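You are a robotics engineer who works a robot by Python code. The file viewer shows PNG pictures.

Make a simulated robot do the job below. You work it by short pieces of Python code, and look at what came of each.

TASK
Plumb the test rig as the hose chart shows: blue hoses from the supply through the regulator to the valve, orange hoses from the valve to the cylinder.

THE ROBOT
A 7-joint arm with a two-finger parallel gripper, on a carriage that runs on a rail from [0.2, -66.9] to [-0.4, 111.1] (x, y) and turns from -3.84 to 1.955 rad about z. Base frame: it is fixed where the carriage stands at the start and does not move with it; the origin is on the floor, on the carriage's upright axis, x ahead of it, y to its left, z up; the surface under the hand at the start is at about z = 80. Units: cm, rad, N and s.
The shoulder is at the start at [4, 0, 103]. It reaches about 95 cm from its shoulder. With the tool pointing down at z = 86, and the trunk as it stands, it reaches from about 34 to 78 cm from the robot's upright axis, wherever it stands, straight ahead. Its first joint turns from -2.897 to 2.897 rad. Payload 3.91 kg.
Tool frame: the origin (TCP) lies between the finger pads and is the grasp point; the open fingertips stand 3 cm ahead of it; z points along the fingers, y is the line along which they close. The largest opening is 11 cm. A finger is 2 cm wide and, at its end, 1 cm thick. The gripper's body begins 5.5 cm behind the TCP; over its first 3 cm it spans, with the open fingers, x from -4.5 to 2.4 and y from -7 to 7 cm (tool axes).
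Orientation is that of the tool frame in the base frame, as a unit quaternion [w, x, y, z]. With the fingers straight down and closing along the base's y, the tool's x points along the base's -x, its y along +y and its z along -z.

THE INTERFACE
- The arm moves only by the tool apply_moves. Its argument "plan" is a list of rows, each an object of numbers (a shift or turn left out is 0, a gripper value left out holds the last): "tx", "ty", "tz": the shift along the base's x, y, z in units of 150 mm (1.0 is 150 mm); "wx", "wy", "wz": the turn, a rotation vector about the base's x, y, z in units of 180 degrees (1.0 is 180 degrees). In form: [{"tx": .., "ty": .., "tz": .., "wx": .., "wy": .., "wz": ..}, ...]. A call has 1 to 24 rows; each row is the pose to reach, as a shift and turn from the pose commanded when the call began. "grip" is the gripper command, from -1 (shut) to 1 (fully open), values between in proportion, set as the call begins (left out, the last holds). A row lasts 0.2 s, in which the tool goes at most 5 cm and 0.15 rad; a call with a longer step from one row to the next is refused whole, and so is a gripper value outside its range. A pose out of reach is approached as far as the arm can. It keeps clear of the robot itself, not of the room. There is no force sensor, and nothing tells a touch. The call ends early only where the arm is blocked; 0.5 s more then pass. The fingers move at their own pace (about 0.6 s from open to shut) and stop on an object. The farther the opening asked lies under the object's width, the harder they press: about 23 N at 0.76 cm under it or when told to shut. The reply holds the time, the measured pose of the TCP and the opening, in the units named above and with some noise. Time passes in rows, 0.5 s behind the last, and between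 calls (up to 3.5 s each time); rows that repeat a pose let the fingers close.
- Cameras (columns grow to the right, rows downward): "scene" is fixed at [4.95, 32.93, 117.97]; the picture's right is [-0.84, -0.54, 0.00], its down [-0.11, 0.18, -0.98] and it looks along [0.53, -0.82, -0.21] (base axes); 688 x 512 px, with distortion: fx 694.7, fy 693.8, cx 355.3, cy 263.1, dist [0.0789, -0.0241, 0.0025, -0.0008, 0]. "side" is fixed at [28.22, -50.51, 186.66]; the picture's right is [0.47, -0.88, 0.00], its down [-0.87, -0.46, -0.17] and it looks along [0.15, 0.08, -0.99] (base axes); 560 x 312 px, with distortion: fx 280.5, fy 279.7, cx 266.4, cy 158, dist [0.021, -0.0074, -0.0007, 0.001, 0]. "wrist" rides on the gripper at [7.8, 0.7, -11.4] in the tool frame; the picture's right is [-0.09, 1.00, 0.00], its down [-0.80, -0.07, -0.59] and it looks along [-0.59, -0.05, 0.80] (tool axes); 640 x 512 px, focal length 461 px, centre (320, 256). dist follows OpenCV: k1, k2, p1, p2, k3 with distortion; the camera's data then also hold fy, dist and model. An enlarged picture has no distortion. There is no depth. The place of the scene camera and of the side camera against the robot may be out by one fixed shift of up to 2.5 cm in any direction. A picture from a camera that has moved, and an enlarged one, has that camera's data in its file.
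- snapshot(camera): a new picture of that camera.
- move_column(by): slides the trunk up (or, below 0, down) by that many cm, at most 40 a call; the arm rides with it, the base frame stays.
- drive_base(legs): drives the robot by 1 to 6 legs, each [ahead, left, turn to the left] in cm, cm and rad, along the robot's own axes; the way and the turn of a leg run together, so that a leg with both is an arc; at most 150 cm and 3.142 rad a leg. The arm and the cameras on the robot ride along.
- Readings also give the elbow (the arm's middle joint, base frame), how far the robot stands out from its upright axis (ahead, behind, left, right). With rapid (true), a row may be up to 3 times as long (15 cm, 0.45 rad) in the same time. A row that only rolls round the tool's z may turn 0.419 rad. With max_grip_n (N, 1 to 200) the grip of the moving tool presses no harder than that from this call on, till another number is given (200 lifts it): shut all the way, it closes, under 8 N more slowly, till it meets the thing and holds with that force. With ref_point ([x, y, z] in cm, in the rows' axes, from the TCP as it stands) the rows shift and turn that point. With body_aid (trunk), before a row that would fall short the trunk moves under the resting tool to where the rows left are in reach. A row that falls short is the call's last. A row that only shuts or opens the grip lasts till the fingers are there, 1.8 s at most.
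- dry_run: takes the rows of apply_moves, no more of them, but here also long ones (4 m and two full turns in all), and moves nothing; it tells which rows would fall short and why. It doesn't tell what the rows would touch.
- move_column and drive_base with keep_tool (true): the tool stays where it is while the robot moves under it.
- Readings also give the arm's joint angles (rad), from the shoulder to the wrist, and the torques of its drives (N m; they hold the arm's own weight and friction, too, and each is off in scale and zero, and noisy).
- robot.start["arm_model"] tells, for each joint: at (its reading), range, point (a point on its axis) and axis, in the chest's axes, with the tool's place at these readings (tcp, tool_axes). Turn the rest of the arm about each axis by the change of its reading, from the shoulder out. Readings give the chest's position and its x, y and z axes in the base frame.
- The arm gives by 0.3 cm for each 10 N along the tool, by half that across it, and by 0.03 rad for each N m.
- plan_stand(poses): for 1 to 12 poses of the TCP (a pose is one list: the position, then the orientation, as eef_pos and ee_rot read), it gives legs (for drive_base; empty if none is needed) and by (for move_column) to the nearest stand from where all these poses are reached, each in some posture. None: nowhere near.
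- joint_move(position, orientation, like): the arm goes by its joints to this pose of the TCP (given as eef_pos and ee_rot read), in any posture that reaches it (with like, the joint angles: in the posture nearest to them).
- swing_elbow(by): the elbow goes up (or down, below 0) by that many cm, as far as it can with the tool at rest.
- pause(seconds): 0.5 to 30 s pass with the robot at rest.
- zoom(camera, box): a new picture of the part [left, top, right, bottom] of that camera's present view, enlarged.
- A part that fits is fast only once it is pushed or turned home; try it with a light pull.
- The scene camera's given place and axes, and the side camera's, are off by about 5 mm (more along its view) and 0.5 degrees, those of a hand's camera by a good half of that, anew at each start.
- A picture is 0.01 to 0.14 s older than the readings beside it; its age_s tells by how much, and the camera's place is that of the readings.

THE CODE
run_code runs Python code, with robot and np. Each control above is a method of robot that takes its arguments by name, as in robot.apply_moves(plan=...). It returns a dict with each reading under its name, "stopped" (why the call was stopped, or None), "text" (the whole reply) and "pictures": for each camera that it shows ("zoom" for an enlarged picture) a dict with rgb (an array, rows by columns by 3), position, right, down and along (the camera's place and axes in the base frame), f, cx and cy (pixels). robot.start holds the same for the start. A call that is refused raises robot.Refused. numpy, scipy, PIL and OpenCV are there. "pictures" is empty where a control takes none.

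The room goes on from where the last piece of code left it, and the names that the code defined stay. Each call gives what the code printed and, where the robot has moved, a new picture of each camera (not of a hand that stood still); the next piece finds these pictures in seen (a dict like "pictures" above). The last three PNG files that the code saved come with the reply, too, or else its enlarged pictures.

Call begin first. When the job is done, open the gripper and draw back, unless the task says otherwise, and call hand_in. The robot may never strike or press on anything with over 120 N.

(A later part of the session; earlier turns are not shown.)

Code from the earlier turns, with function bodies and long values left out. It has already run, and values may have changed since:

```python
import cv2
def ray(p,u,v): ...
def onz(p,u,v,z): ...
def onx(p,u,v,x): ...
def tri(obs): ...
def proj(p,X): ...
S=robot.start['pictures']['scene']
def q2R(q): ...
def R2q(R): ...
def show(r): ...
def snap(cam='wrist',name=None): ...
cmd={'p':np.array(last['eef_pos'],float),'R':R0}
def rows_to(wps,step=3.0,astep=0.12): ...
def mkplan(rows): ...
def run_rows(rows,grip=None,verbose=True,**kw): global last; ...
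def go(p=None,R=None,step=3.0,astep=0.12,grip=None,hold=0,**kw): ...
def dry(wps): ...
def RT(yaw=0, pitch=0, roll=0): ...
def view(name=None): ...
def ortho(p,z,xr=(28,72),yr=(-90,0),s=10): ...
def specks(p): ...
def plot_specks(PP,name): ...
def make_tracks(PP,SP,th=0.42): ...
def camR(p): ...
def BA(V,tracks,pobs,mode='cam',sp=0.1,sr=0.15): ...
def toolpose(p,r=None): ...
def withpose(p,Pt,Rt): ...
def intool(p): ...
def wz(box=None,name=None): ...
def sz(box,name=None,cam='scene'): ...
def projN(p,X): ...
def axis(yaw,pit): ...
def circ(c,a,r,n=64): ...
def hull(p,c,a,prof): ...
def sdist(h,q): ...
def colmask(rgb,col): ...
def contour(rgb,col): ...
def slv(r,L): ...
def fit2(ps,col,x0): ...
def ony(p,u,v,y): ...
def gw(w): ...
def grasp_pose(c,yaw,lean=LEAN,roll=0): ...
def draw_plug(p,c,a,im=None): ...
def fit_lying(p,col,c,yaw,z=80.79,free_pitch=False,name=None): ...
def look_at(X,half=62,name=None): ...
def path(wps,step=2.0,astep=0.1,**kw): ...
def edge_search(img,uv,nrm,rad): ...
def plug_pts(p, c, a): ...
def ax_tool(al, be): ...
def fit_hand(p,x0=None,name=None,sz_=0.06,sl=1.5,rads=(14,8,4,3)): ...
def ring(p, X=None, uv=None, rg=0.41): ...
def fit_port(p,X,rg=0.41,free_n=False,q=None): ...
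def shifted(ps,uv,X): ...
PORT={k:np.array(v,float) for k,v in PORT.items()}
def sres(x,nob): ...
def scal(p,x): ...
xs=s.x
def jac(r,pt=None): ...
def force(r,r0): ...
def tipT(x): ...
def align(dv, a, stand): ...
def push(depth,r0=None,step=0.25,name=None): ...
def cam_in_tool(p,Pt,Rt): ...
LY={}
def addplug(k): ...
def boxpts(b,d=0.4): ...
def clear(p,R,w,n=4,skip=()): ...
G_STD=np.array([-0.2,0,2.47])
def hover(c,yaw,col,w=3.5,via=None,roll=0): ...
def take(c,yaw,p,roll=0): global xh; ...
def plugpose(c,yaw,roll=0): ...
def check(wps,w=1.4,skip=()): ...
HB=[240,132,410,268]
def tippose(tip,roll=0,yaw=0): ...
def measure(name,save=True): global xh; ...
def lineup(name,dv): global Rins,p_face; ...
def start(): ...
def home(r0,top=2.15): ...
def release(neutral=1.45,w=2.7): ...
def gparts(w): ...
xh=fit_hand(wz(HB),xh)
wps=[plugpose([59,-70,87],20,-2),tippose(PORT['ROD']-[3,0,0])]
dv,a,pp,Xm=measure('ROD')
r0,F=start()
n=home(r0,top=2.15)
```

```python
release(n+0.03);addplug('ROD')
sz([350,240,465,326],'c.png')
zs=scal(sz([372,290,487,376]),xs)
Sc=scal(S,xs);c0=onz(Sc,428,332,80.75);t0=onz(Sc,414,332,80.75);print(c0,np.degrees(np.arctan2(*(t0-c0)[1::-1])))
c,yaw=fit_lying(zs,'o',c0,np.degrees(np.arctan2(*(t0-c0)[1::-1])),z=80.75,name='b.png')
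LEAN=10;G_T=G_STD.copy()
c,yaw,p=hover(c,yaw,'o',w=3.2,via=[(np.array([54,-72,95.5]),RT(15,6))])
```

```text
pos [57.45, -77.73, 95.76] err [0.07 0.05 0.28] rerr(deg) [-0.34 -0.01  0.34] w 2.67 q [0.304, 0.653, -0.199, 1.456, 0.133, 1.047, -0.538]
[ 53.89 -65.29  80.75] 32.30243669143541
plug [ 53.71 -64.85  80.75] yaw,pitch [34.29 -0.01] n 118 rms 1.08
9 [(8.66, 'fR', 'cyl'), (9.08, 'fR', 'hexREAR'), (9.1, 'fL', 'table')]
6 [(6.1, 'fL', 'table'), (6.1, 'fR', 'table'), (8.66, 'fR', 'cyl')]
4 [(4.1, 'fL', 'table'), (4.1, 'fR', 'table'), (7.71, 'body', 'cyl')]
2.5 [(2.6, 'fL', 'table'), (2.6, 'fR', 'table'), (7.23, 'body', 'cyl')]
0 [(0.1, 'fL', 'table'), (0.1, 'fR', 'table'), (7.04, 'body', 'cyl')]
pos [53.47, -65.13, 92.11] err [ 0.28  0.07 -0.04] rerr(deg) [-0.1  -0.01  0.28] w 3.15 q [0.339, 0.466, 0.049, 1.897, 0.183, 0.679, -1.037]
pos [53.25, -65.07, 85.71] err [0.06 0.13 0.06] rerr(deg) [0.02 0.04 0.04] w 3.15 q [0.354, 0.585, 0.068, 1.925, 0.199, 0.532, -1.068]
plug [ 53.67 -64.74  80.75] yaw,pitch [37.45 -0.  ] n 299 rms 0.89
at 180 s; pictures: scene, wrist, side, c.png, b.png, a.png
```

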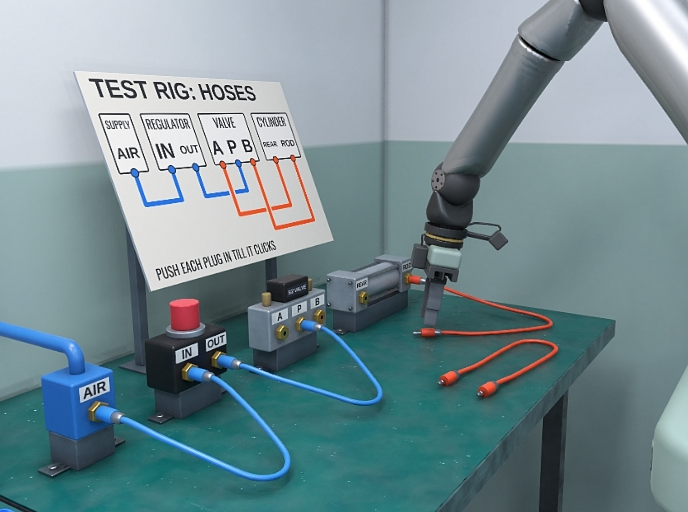

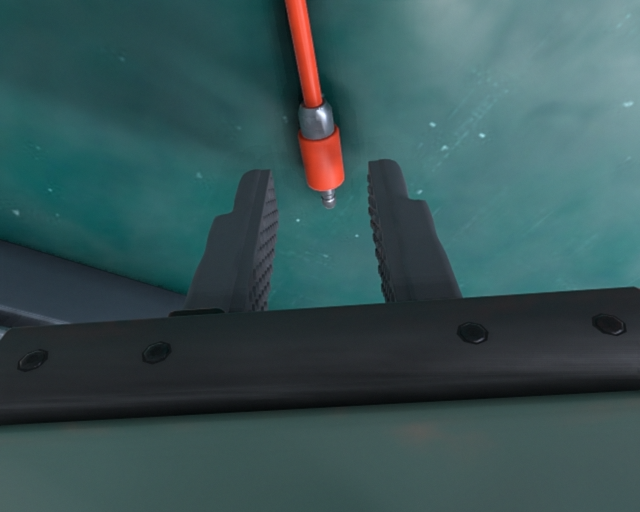

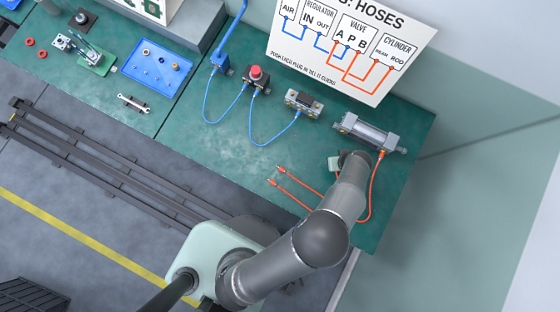

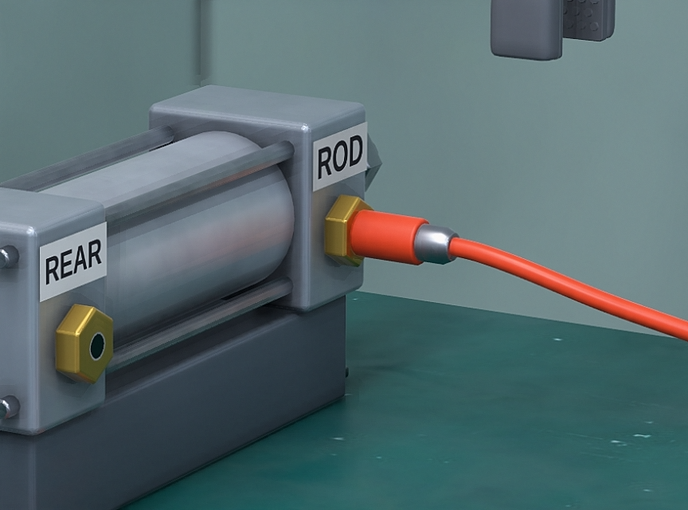

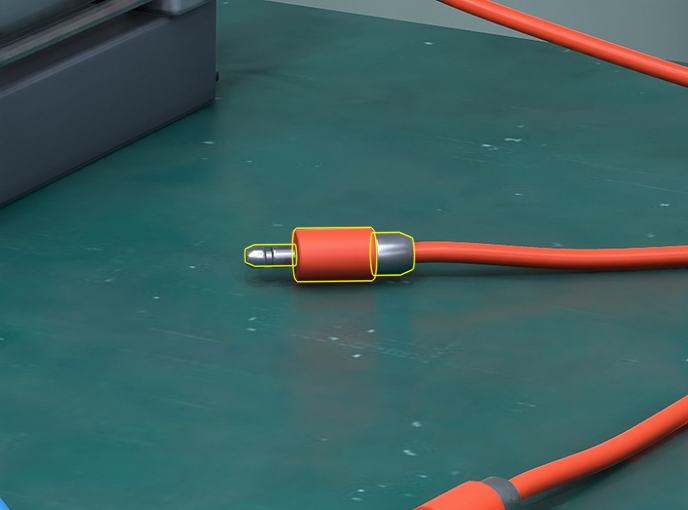

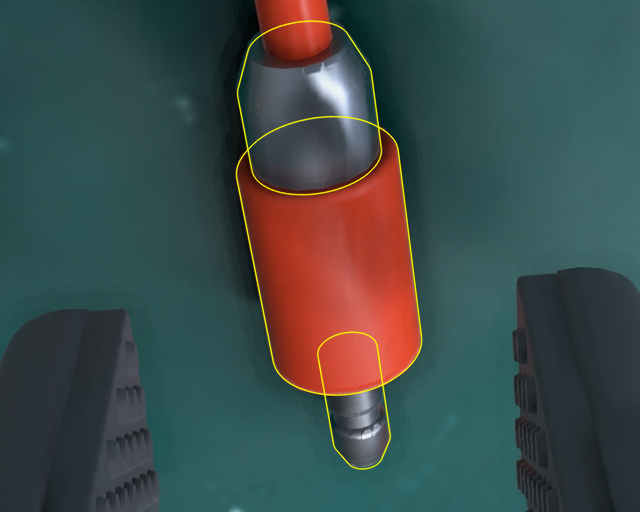

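```python
r=take(c,yaw,p)
assert 1.15<r['width']<1.5
wps=[(cmd['p']+[0,0,3],cmd['R']),plugpose([55.5,-58,86.5],25),plugpose([57,-51,86.3],5),plugpose([57.5,-48.7,86.1],0)]
check(wps);path(wps)
xh=fit_hand(wz(HB),xh)
print(clear(*tippose(PORT['B']+[1.45,0,0]),2.6,skip=['hexB']))
go(*tippose(PORT['B']-[1.3,0.1,0]),step=0.9,hold=1)
dv,a,pp,Xm=measure('B')
```

```text
shift [-0.14 -0.06 -2.52]
pos [53.09, -65.35, 83.17] err [ 0.04 -0.09  0.04] rerr(deg) [-0.    0.07 -0.21] w 3.15 q [0.38, 0.637, 0.093, 1.927, 0.19, 0.487, -1.126]
pos [53.09, -65.35, 83.16] err [ 0.04 -0.09  0.03] rerr(deg) [-0.    0.07 -0.21] w 1.39 q [0.38, 0.637, 0.093, 1.927, 0.19, 0.487, -1.126]
in hand c [-0.15  0.01  2.44] lean,side [ 9.59 -0.2 ] tip [-2.61 -0.    2.85] med px 0.5
min clearance [(2.96, 'fL', 'plugP'), (3.08, 'fL', 'table'), (3.54, 'fL', 'table')]
pos [57.12, -48.54, 88.36] err [ 0.25  0.16 -0.14] rerr(deg) [-0.12  0.24  0.1 ] w 1.38 q [-0.255, 0.559, -0.213, 1.88, 0.185, 0.55, -0.072]
in hand c [-0.14  0.    2.43] lean,side [ 9.58 -0.01] tip [-2.6   0.    2.84] med px 0.5
[(0.92, 'fL', 'valve'), (0.92, 'fR', 'valve'), (1.21, 'fL', 'hexP'), (1.44, 'fL', 'plugP')]
pos [59.56, -48.63, 88.46] err [0.15 0.07 0.09] rerr(deg) [-0.12 -0.29  0.1 ] w 1.38 q [-0.239, 0.609, -0.208, 1.787, 0.188, 0.59, -0.073]
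in hand c [-0.14  0.    2.43] lean,side [9.57 0.05] tip [-2.6   0.01  2.84] med px 0.5
port size [ 63.91 -48.81  86.  ] onz [ 63.91 -48.81  86.  ] onx [ 63.75 -48.81  86.15] e 0.0058
tip [ 62.57 -48.66  86.09] port-tip [ 1.3  -0.15 -0.05] axis yaw,pitch [0.17 0.12]
face by cmd [ 60.71 -48.86  88.32] by world [ 60.71 -48.61  88.37]
at 189 s; pictures: scene, wrist, side, a.png, b.png
```

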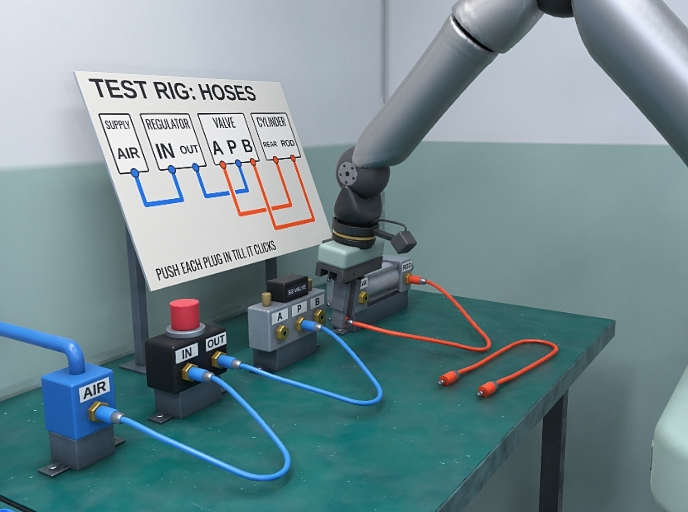

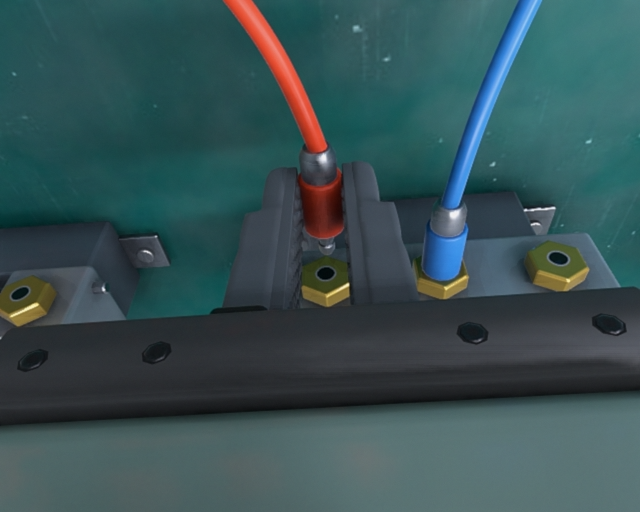

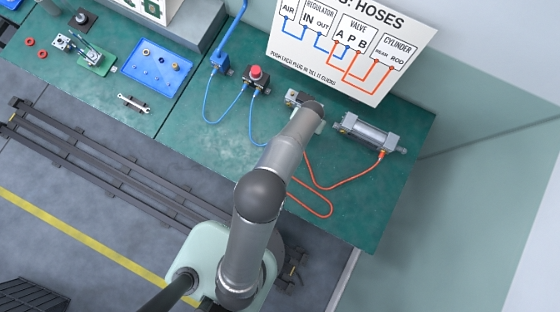

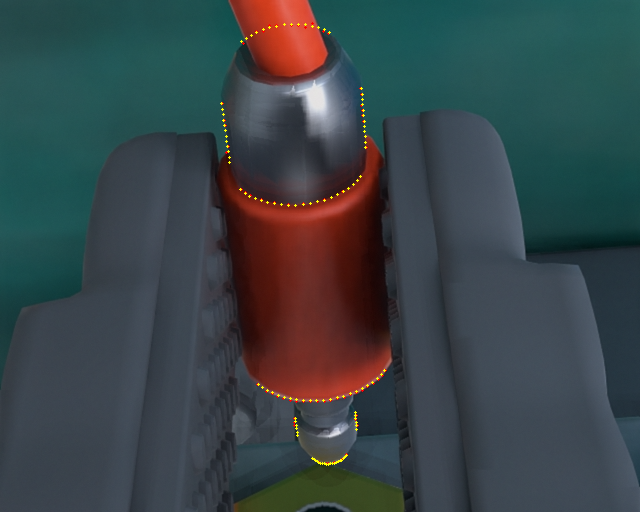

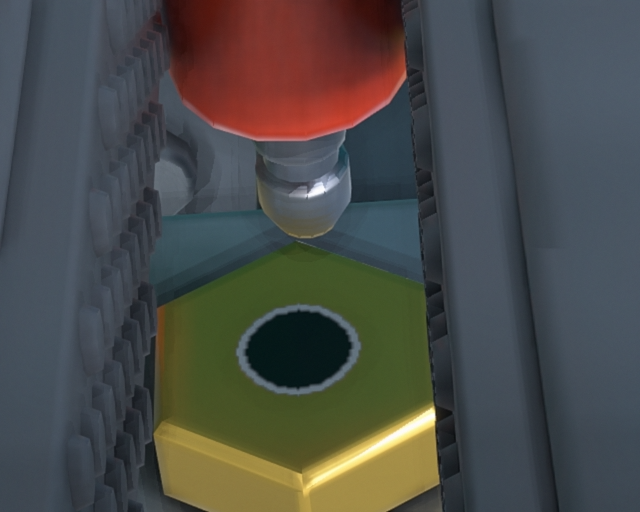

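```python
PORT['B']=np.array([63.87,-48.75,86.])
lineup('B',dv)
r0,F=start()
```

```text
in hand c [-0.14  0.    2.43] lean,side [9.6  0.17] tip [-2.6   0.01  2.84] med px 0.5
port size [ 63.85 -48.78  86.02] onz [ 63.88 -48.78  86.  ] onx [ 63.87 -48.78  86.01] e 0.0055
tip [ 62.79 -48.79  86.07] port-tip [ 1.07  0.01 -0.05] axis yaw,pitch [ 0.32 -0.14]
face by cmd [ 60.68 -48.85  88.27] by world [ 60.83 -48.76  88.37]
in hand c [-0.14  0.    2.43] lean,side [9.58 0.17] tip [-2.6   0.01  2.84] med px 0.5
port size [ 63.84 -48.76  86.05] onz [ 63.9  -48.76  86.  ] onx [ 63.87 -48.76  86.02] e 0.0055
tip [ 62.87 -48.73  85.98] port-tip [ 0.99 -0.04  0.05] axis yaw,pitch [ 0.31 -0.15]
face by cmd [ 60.73 -48.89  88.34] by world [ 60.83 -48.76  88.37]
faces [[ 60.71 -48.86  88.32]
 [ 60.68 -48.85  88.27]
 [ 60.73 -48.89  88.34]] -> [ 60.71 -48.87  88.31]
depth cmd -0.3 meas [-0.29 -0.04  0.01] F None w 1.38 [0.87, -19.81, -1.27, -7.05, 0.06, -0.12, -0.03]
depth cmd 0.15 meas [0.15 0.11 0.21] F [-0.23  0.37 -0.15] w 1.38 [0.19, -19.72, -1.33, -6.81, -0.06, -0.12, 0.02]
depth cmd 0.55 meas [0.53 0.02 0.15] F [ 2.41  2.2  -1.24] w 1.38 [-0.98, -19.71, -0.53, -7.51, 0.16, -0.76, -0.01]
at 202 s; pictures: scene, wrist, side, a.png, b.png
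```

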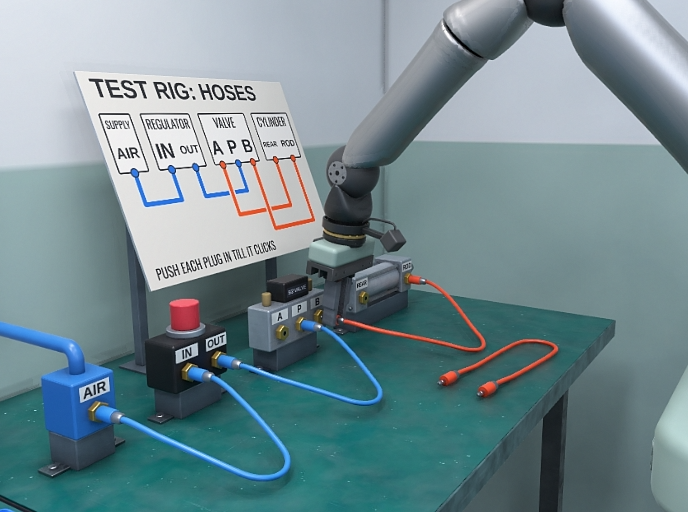

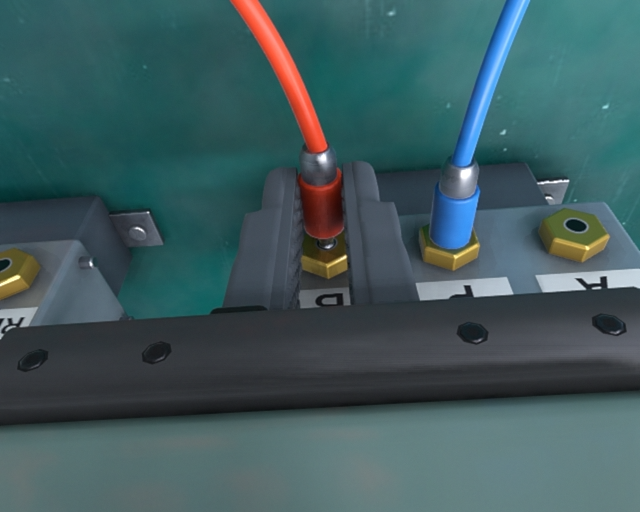

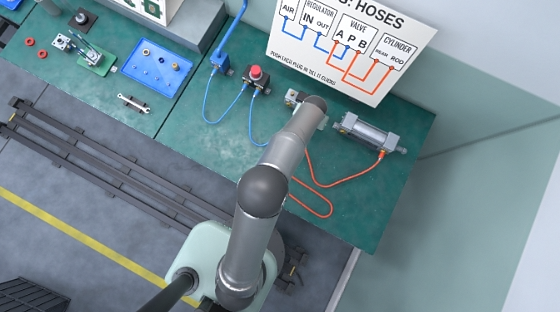

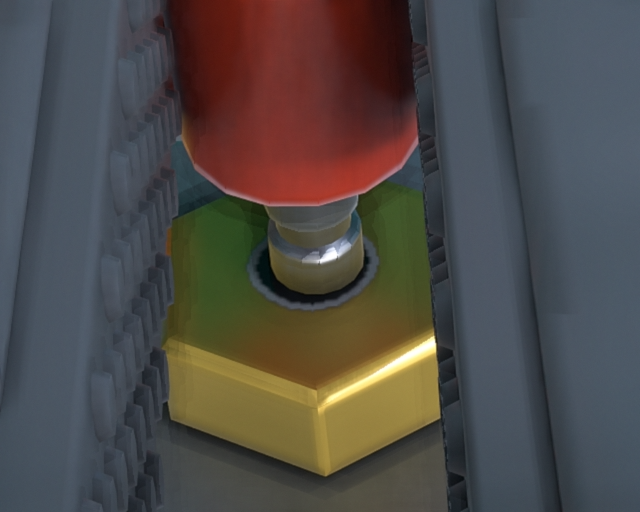

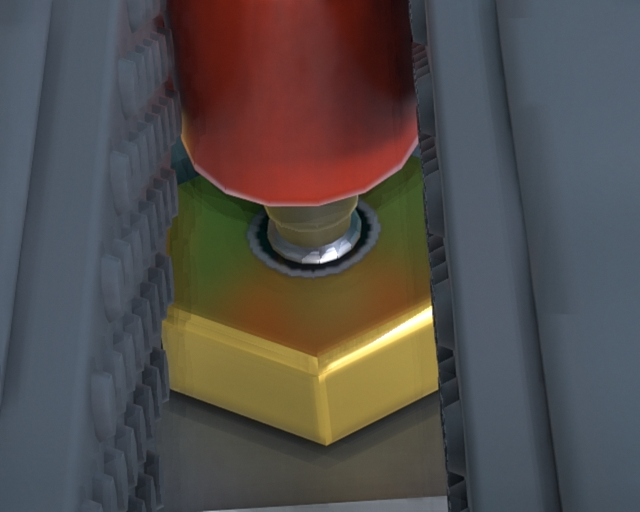

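```python
n=home(r0,top=2.1)
```

```text
depth cmd 1.0 meas [0.91 0.06 0.2 ] F [ 5.71  1.94 -4.64] w 1.38 [0.03, -18.15, -0.15, -8.28, 0.34, -1.18, -0.06]
depth cmd 1.4 meas [1.19 0.1  0.13] F [11.44  1.96 -4.06] w 1.38 [0.21, -19.4, -0.54, -10.99, 0.43, -2.5, -0.09]
depth cmd 1.75 meas [1.42 0.02 0.22] F [10.16  2.27 -2.2 ] w 1.38 [-0.48, -20.41, -0.63, -10.67, 0.3, -2.44, -0.02]
depth cmd 2.1 meas [1.45 0.01 0.23] F [18.71  1.12 -3.2 ] w 1.39 [1.11, -21.06, -1.29, -14.39, 0.41, -4.19, -0.08]
depth cmd 1.5 meas [ 1.41 -0.    0.19] F [ 3.16  0.58 -1.26] w 1.38 [0.76, -19.67, -0.85, -8.03, 0.11, -0.8, -0.02]
neutral 1.3870970436431878
depth cmd 1.03 meas [1.46 0.02 0.09] F [-8.92  0.3  -0.26] w 1.38 [0.34, -18.24, -0.51, -2.97, -0.08, 1.87, -0.02]
at 206 s; pictures: scene, wrist, side, a.png, b.png
```

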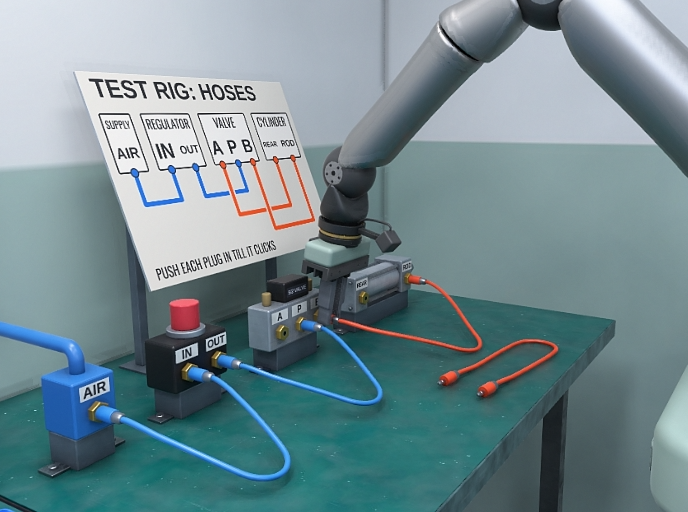

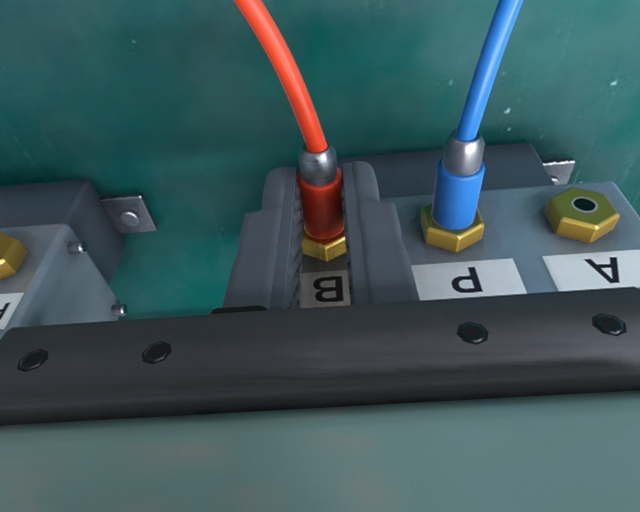

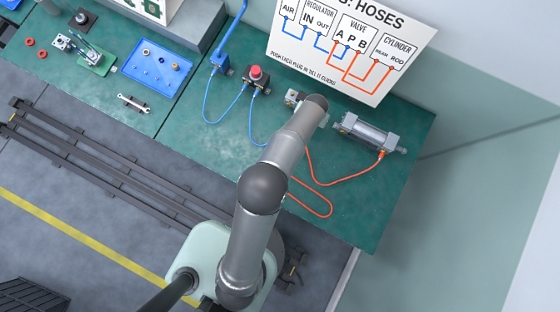

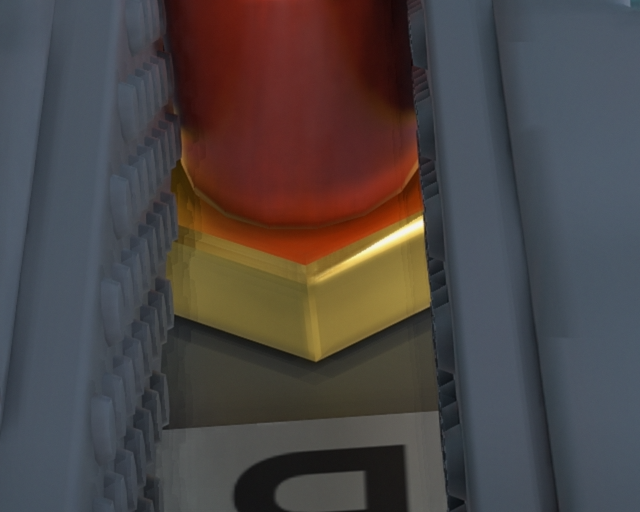

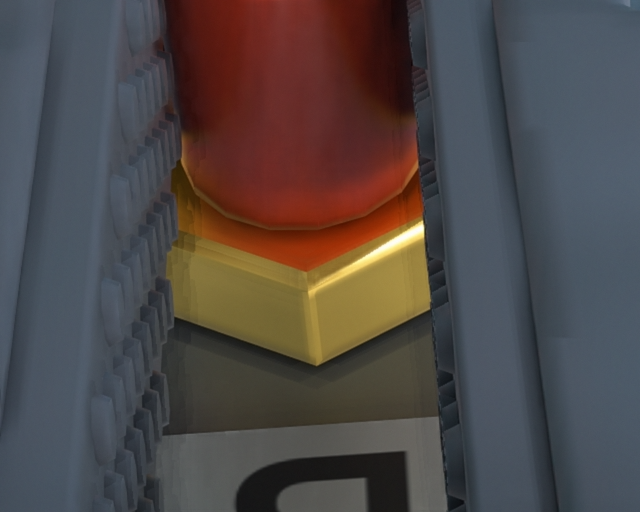

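```python
release(n+0.03);addplug('B')
zs=scal(sz([410,340,525,426]),xs)
LY['o1f']=fit_lying(zs,'o',onz(Sc,450,378,80.75),85,z=80.75);LY['o1n']=fit_lying(zs,'o',onz(Sc,488,390,80.75),85,z=80.75)
c,yaw=LY['o1f']
gp,gR=grasp_pose(c,yaw,LEAN)
dry([(np.array([50,-49,95.5]),RT(30,10)),(gp+[0,0,9],gR),(gp,gR)])
c,yaw,p=hover(c,yaw,'o',w=3.2,via=[(np.array([50,-49,95.5]),RT(30,10))])
```

```text
pos [57.27, -48.63, 95.27] err [0.14 0.24 0.06] rerr(deg) [-0.24 -0.29  0.1 ] w 2.66 q [-0.295, 0.456, -0.265, 1.826, 0.157, 0.71, -0.049]
plug [ 42.17 -48.34  80.75] yaw,pitch [83.2  0. ] n 105 rms 0.73
plug [ 36.22 -47.62  80.75] yaw,pitch [83.87  0.  ] n 114 rms 0.96
every row is in reach
9 [(9.1, 'fL', 'table'), (9.1, 'fR', 'table'), (15.78, 'fR', 'plugB')]
6 [(6.1, 'fL', 'table'), (6.1, 'fR', 'table'), (14.15, 'body', 'table')]
4 [(4.1, 'fL', 'table'), (4.1, 'fR', 'table'), (12.15, 'body', 'table')]
2.5 [(2.6, 'fL', 'table'), (2.6, 'fR', 'table'), (10.65, 'body', 'table')]
0 [(0.1, 'fL', 'table'), (0.1, 'fR', 'table'), (8.15, 'body', 'table')]
pos [42.13, -48.88, 92.35] err [0.03 0.08 0.2 ] rerr(deg) [-0.35 -0.31  0.34] w 3.16 q [0.112, 0.246, 0.14, 2.253, 0.232, 0.628, -1.625]
pos [42.21, -48.89, 85.66] err [0.11 0.07 0.01] rerr(deg) [-0.11 -0.39  0.17] w 3.16 q [0.131, 0.405, 0.159, 2.286, 0.255, 0.438, -1.672]
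plug [ 42.25 -48.28  80.75] yaw,pitch [82.95 -0.01] n 295 rms 1.06
at 214 s; pictures: scene, wrist, side, a.png
```

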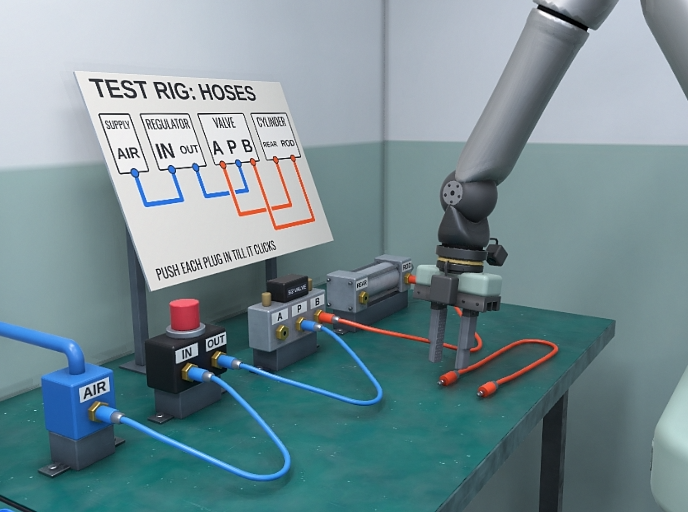

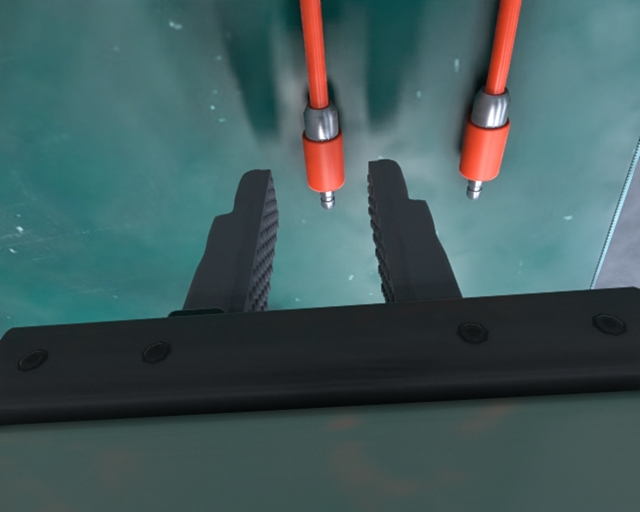

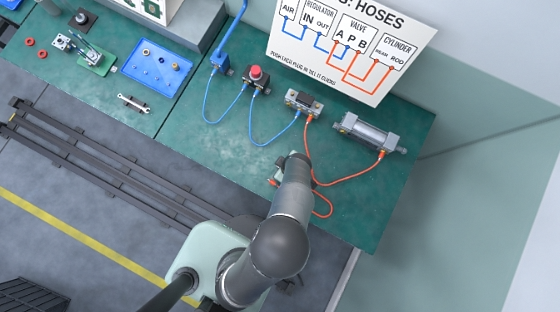

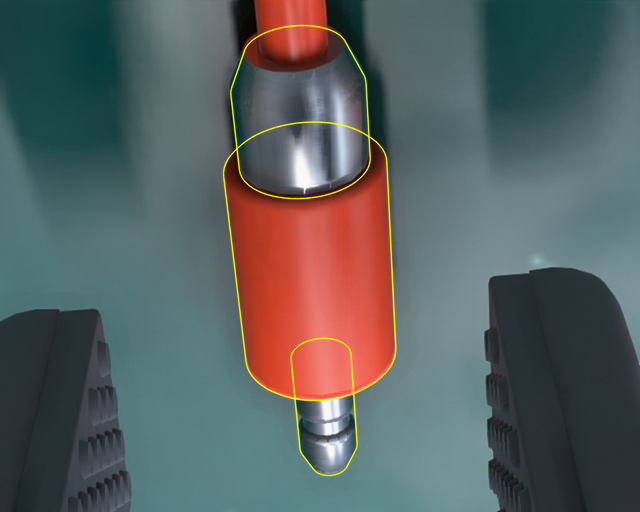

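```python
r=take(c,yaw,p)
assert 1.15<r['width']<1.5
wps=[(cmd['p']+[0,0,4],cmd['R']),plugpose([44,-49,90],80),plugpose([51,-52,91],65),plugpose([56,-57,90.5],38)]
check(wps);path(wps)
```

```text
shift [-0.13 -0.11 -2.5 ]
pos [41.92, -48.99, 83.12] err [-0.05  0.09 -0.03] rerr(deg) [-0.19 -0.42 -0.15] w 3.2 q [0.143, 0.468, 0.171, 2.299, 0.264, 0.365, -1.686]
pos [41.91, -48.99, 83.11] err [-0.06  0.09 -0.04] rerr(deg) [-0.11 -0.35 -0.06] w 1.37 q [0.143, 0.468, 0.171, 2.299, 0.264, 0.365, -1.686]
in hand c [-0.23  0.    2.42] lean,side [9.68 0.62] tip [-2.69  0.03  2.84] med px 0.5
min clearance [(2.77, 'fL', 'table'), (4.1, 'fL', 'table'), (5.41, 'fL', 'table')]
pos [55.75, -57.28, 93.02] err [0.24 0.11 0.12] rerr(deg) [-0.48 -0.12 -0.08] w 1.37 q [0.042, 0.468, -0.112, 1.869, 0.262, 0.7, -0.995]
at 220 s; pictures: scene, wrist, side, a.png
```

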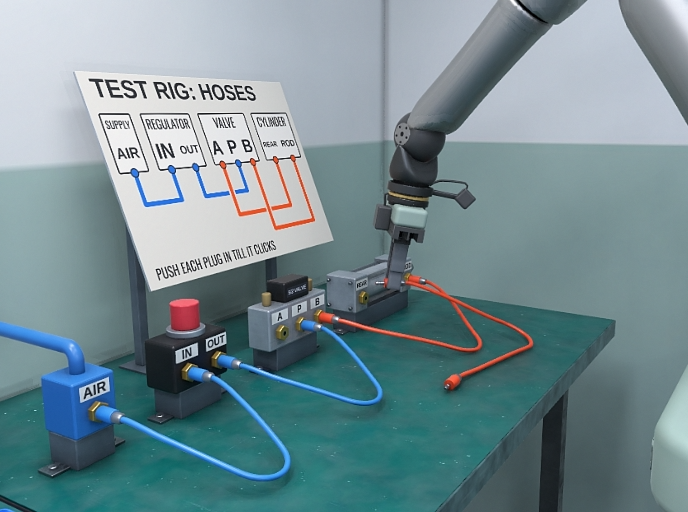

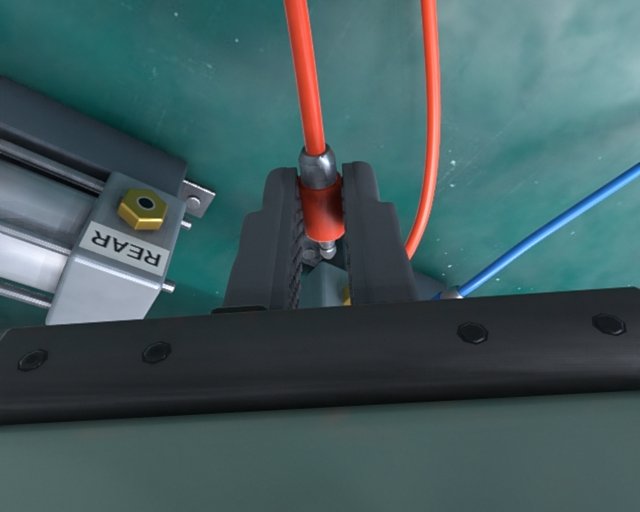

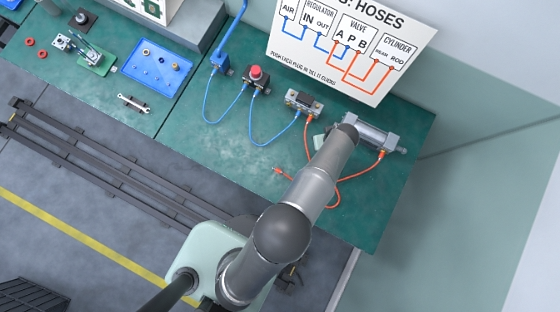

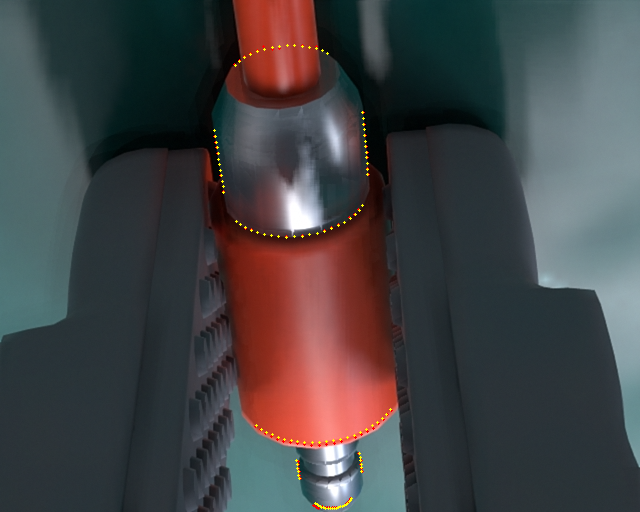

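```python
PORT['REAR']=np.array([63.9,-61.68,86.])
xh=fit_hand(wz(HB),xh)
wps=[plugpose([58,-60.5,88],15),tippose(PORT['REAR']-[2.8,0,0])]
check(wps);path(wps)
go(*tippose(PORT['REAR']-[1.3,0.1,0]),step=0.9,hold=1)
dv,a,pp,Xm=measure('REAR')
```

```text
in hand c [-0.24  0.01  2.38] lean,side [8.43 0.77] tip [-2.71  0.04  2.75] med px 0.5
min clearance [(4.32, 'fL', 'hexREAR'), (4.37, 'fR', 'hexREAR'), (4.41, 'fR', 'hexREAR')]
pos [58.15, -61.58, 88.51] err [0.13 0.14 0.19] rerr(deg) [-0.33  0.06 -0.14] w 1.37 q [-0.066, 0.614, -0.309, 1.796, 0.337, 0.632, -0.435]
pos [59.71, -61.75, 88.32] err [ 0.19  0.07 -0.  ] rerr(deg) [-0.34  0.06 -0.03] w 1.37 q [-0.063, 0.648, -0.305, 1.738, 0.335, 0.658, -0.428]
in hand c [-0.23  0.01  2.38] lean,side [8.4  0.78] tip [-2.7   0.04  2.74] med px 0.5
port size [ 63.95 -61.72  85.96] onz [ 63.91 -61.72  86.  ] onx [ 63.9  -61.72  86.01] e 0.0056
tip [ 62.83 -61.68  86.  ] port-tip [ 1.1  -0.04 -0.02] axis yaw,pitch [ 0.74 -0.04]
face by cmd [ 60.62 -61.86  88.31] by world [ 60.82 -61.72  88.32]
at 223 s; pictures: scene, wrist, side, a.png, b.png
```

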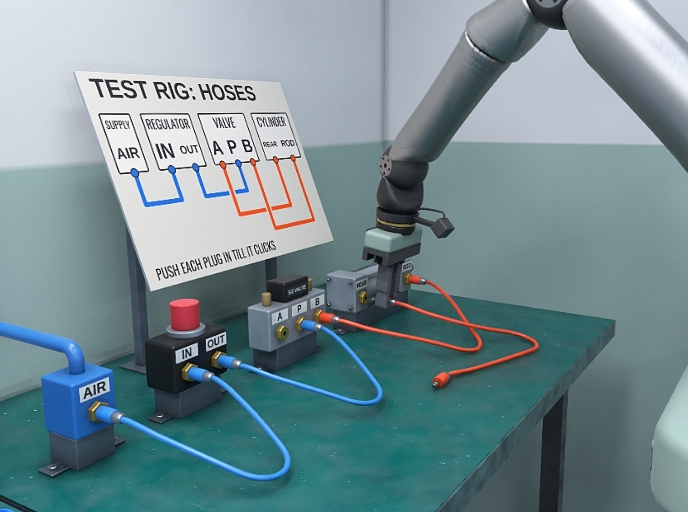

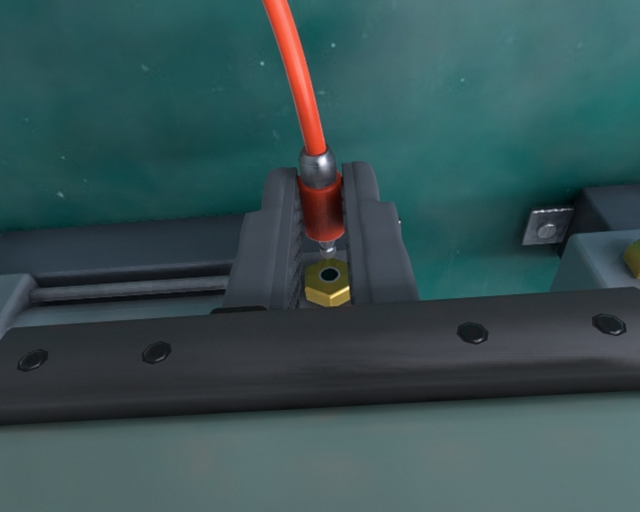

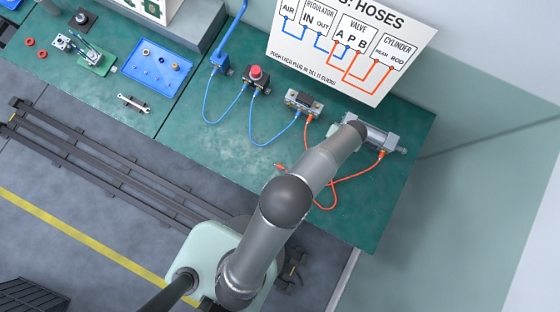

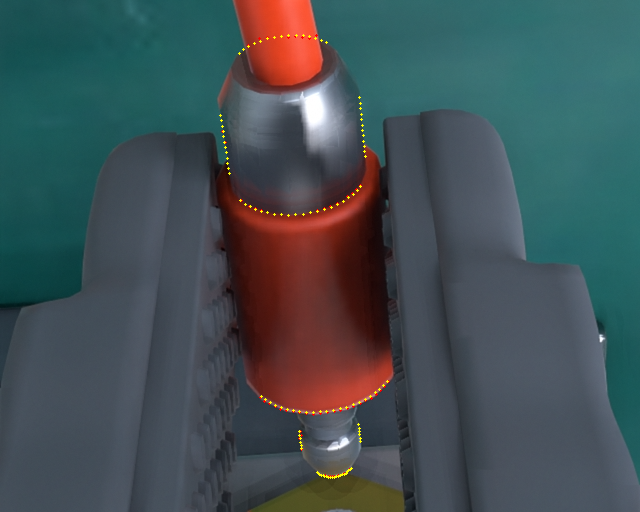

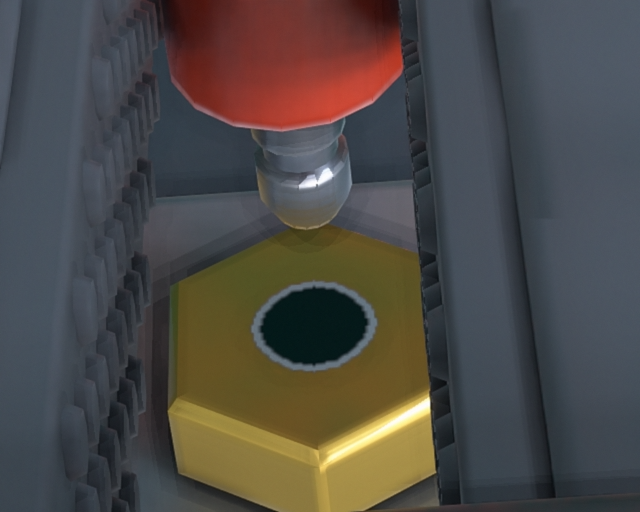

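```python
go(*align(dv,a,1.2),step=0.5,hold=1)
dv,a,pp,Xm=measure('REAR',save=False)
lineup('REAR',dv)
r0,F=start()
```

```text
pos [59.42, -61.59, 88.36] err [0.   0.23 0.05] rerr(deg) [-0.42 -0.02  0.25] w 1.37 q [-0.066, 0.644, -0.309, 1.745, 0.337, 0.653, -0.421]
in hand c [-0.23  0.01  2.38] lean,side [8.43 0.74] tip [-2.7   0.04  2.74] med px 0.5
port size [ 63.9  -61.68  86.02] onz [ 63.92 -61.68  86.  ] onx [ 63.9  -61.68  86.02] e 0.0056
tip [ 62.61 -61.61  86.04] port-tip [ 1.29 -0.07 -0.03] axis yaw,pitch [0.27 0.01]
face by cmd [ 60.71 -61.89  88.28] by world [ 60.82 -61.68  88.31]
in hand c [-0.23  0.    2.37] lean,side [8.44 0.72] tip [-2.7   0.04  2.74] med px 0.5
port size [ 63.8  -61.72  86.01] onz [ 63.81 -61.72  86.  ] onx [ 63.9  -61.72  85.92] e 0.0055
tip [ 62.73 -61.79  86.04] port-tip [ 1.1   0.07 -0.05] axis yaw,pitch [ 0.16 -0.04]
face by cmd [ 60.71 -61.81  88.23] by world [ 60.83 -61.68  88.31]
in hand c [-0.22  0.01  2.37] lean,side [8.46 0.68] tip [-2.69  0.04  2.73] med px 0.5
port size [ 63.83 -61.72  85.96] onz [ 63.79 -61.72  86.  ] onx [ 63.9  -61.73  85.9 ] e 0.0055
tip [ 62.88 -61.69  85.88] port-tip [ 0.96 -0.03  0.08] axis yaw,pitch [ 0.15 -0.04]
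face by cmd [ 60.72 -61.89  88.33] by world [ 60.83 -61.68  88.31]
faces [[ 60.71 -61.89  88.28]
 [ 60.71 -61.81  88.23]
 [ 60.72 -61.89  88.33]] -> [ 60.71 -61.86  88.28]
depth cmd -0.3 meas [-0.21  0.06  0.02] F None w 1.37 [0.64, -20.02, -1.92, -6.58, 0.04, -0.15, 0.01]
depth cmd 0.15 meas [0.41 0.11 0.07] F [-0.5  -0.27  1.05] w 1.37 [0.49, -20.47, -2.53, -6.69, -0.04, -0.11, 0.02]
depth cmd 0.55 meas [0.49 0.19 0.07] F [ 3.51 -0.6  -0.45] w 1.37 [0.07, -20.11, -2.52, -8.4, -0.01, -0.79, 0.07]
at 227 s; pictures: scene, wrist, side, a.png, b.png
```

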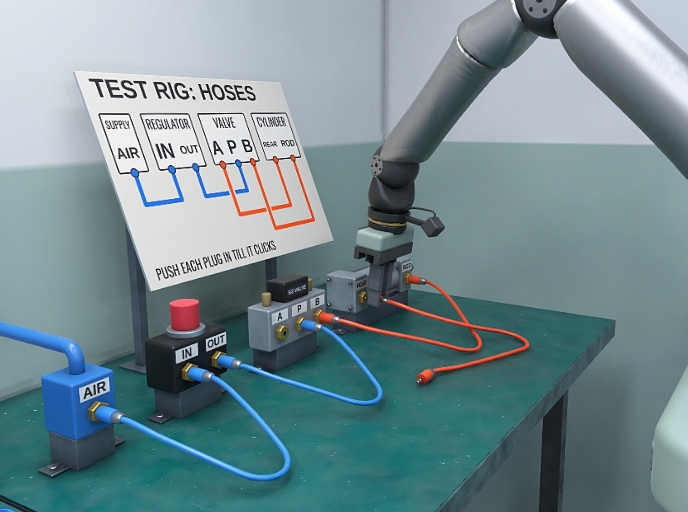

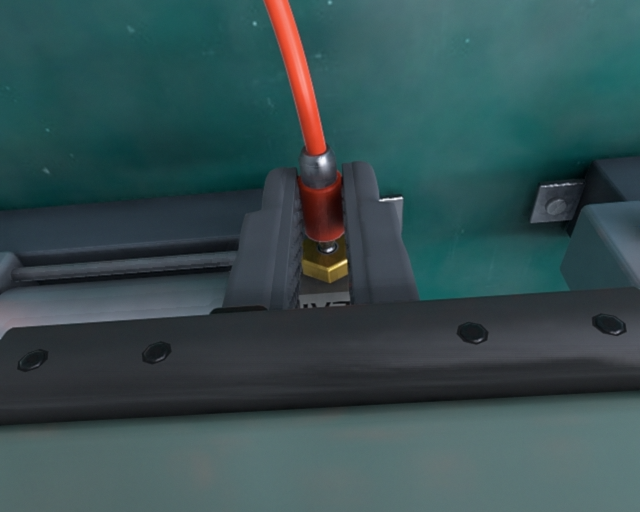

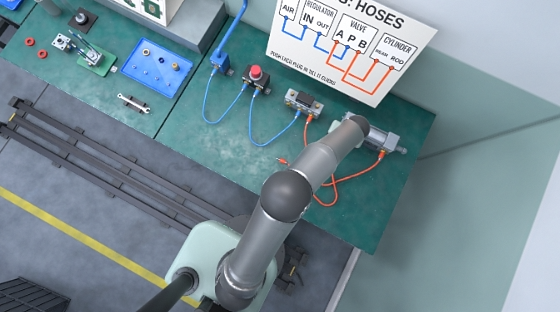

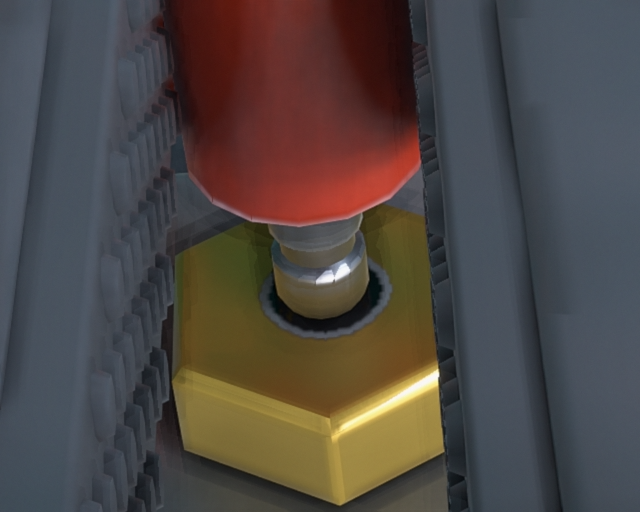

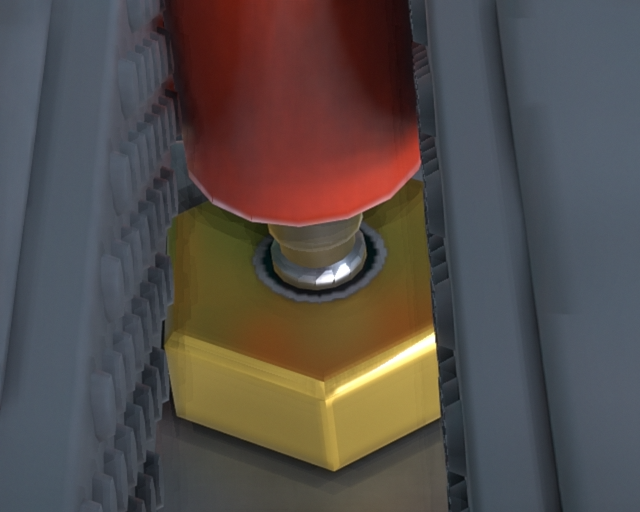

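```python
n=home(r0,top=2.1)
```

```text
depth cmd 1.0 meas [0.88 0.16 0.1 ] F [ 3.35 -1.62  0.73] w 1.37 [1.5, -21.17, -2.46, -8.0, 0.12, -1.14, -0.02]
depth cmd 1.4 meas [1.   0.06 0.07] F [ 9.78 -1.38 -0.3 ] w 1.37 [0.15, -21.36, -2.49, -11.01, 0.42, -2.23, 0.04]
depth cmd 1.75 meas [1.47 0.16 0.06] F [ 9.73 -2.2   0.  ] w 1.37 [1.36, -21.46, -2.45, -11.35, 0.43, -2.17, 0.03]
depth cmd 2.1 meas [1.56 0.17 0.05] F [14.09 -1.91 -0.19] w 1.37 [0.39, -22.21, -2.25, -12.86, 0.64, -3.2, 0.07]
depth cmd 1.5 meas [1.53 0.17 0.02] F [ 2.08 -1.71  1.13] w 1.37 [1.51, -20.91, -2.87, -8.07, -0.02, -0.69, 0.06]
neutral 1.425876389706579
depth cmd 1.07 meas [1.48 0.15 0.04] F [-8.87 -2.53 -0.23] w 1.37 [3.17, -18.31, -3.71, -2.74, -0.75, 1.51, -0.01]
at 232 s; pictures: scene, wrist, side, a.png, b.png
```

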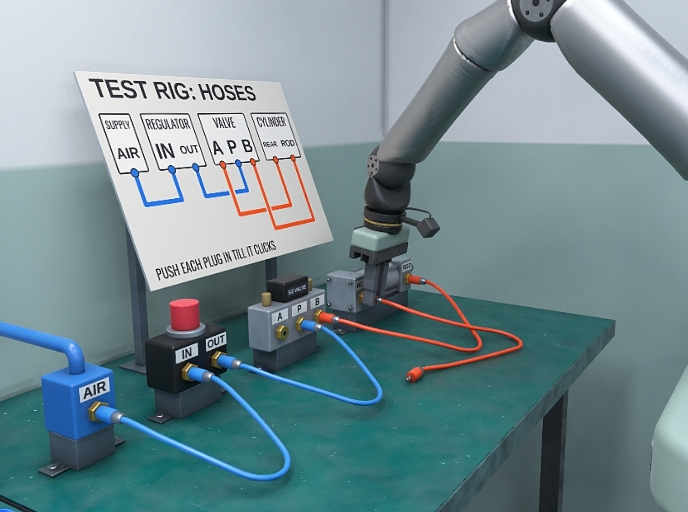

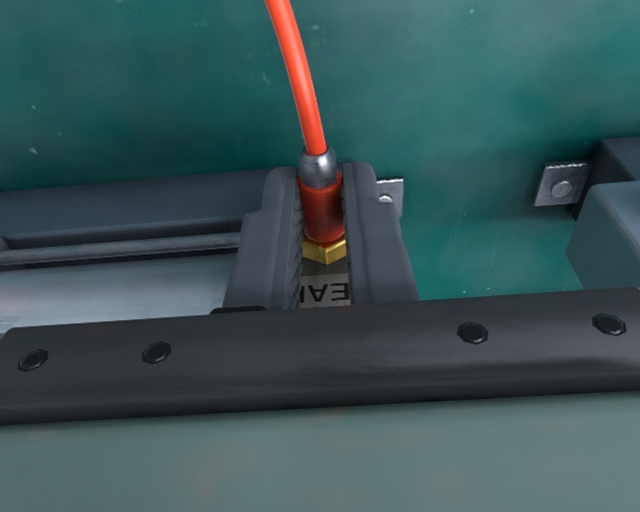

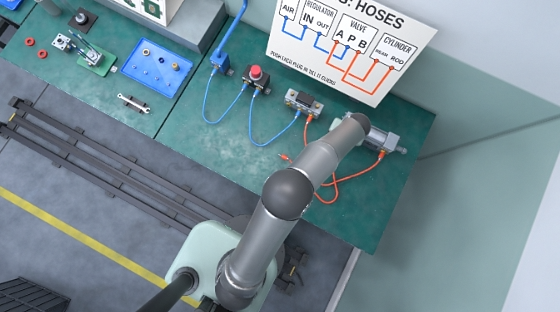

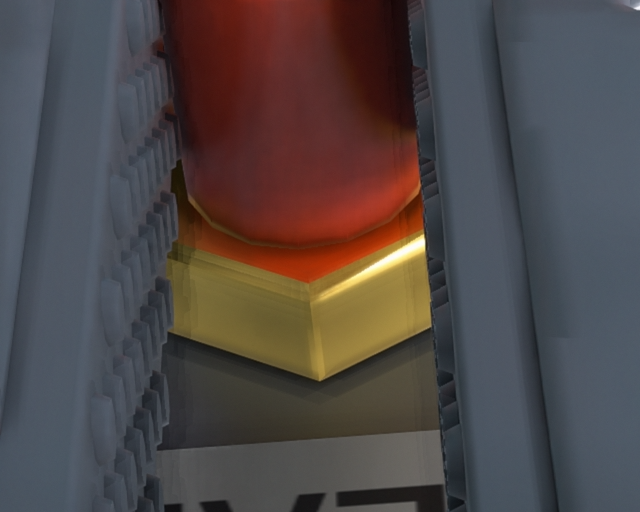

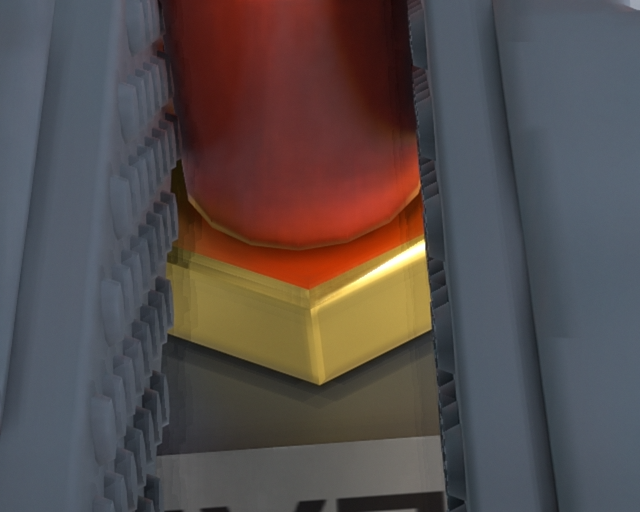

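```python
release(n+0.03);addplug('REAR')
for i in range(2):
    last=robot.pause(seconds=2)
    zs=scal(sz([355,330,470,416]),xs)
    m=colmask(zs['rgb'],'o')>0;dt=cv2.distanceTransform(m.astype(np.uint8),cv2.DIST_L2,5);v,u=np.unravel_index(dt.argmax(),dt.shape)
    c,yaw=fit_lying(zs,'o',onz(zs,u,v,80.75),85,z=80.75,name='b.png')
```

```text
pos [57.3, -61.72, 95.22] err [0.13 0.13 0.01] rerr(deg) [-0.17 -0.13 -0.07] w 2.68 q [-0.115, 0.494, -0.372, 1.782, 0.286, 0.766, -0.384]
plug [ 46.84 -47.12  80.75] yaw,pitch [93.21  0.  ] n 106 rms 0.96
plug [ 46.84 -47.12  80.75] yaw,pitch [93.22  0.  ] n 106 rms 0.99
at 239 s; pictures: scene, wrist, side, b.png
```

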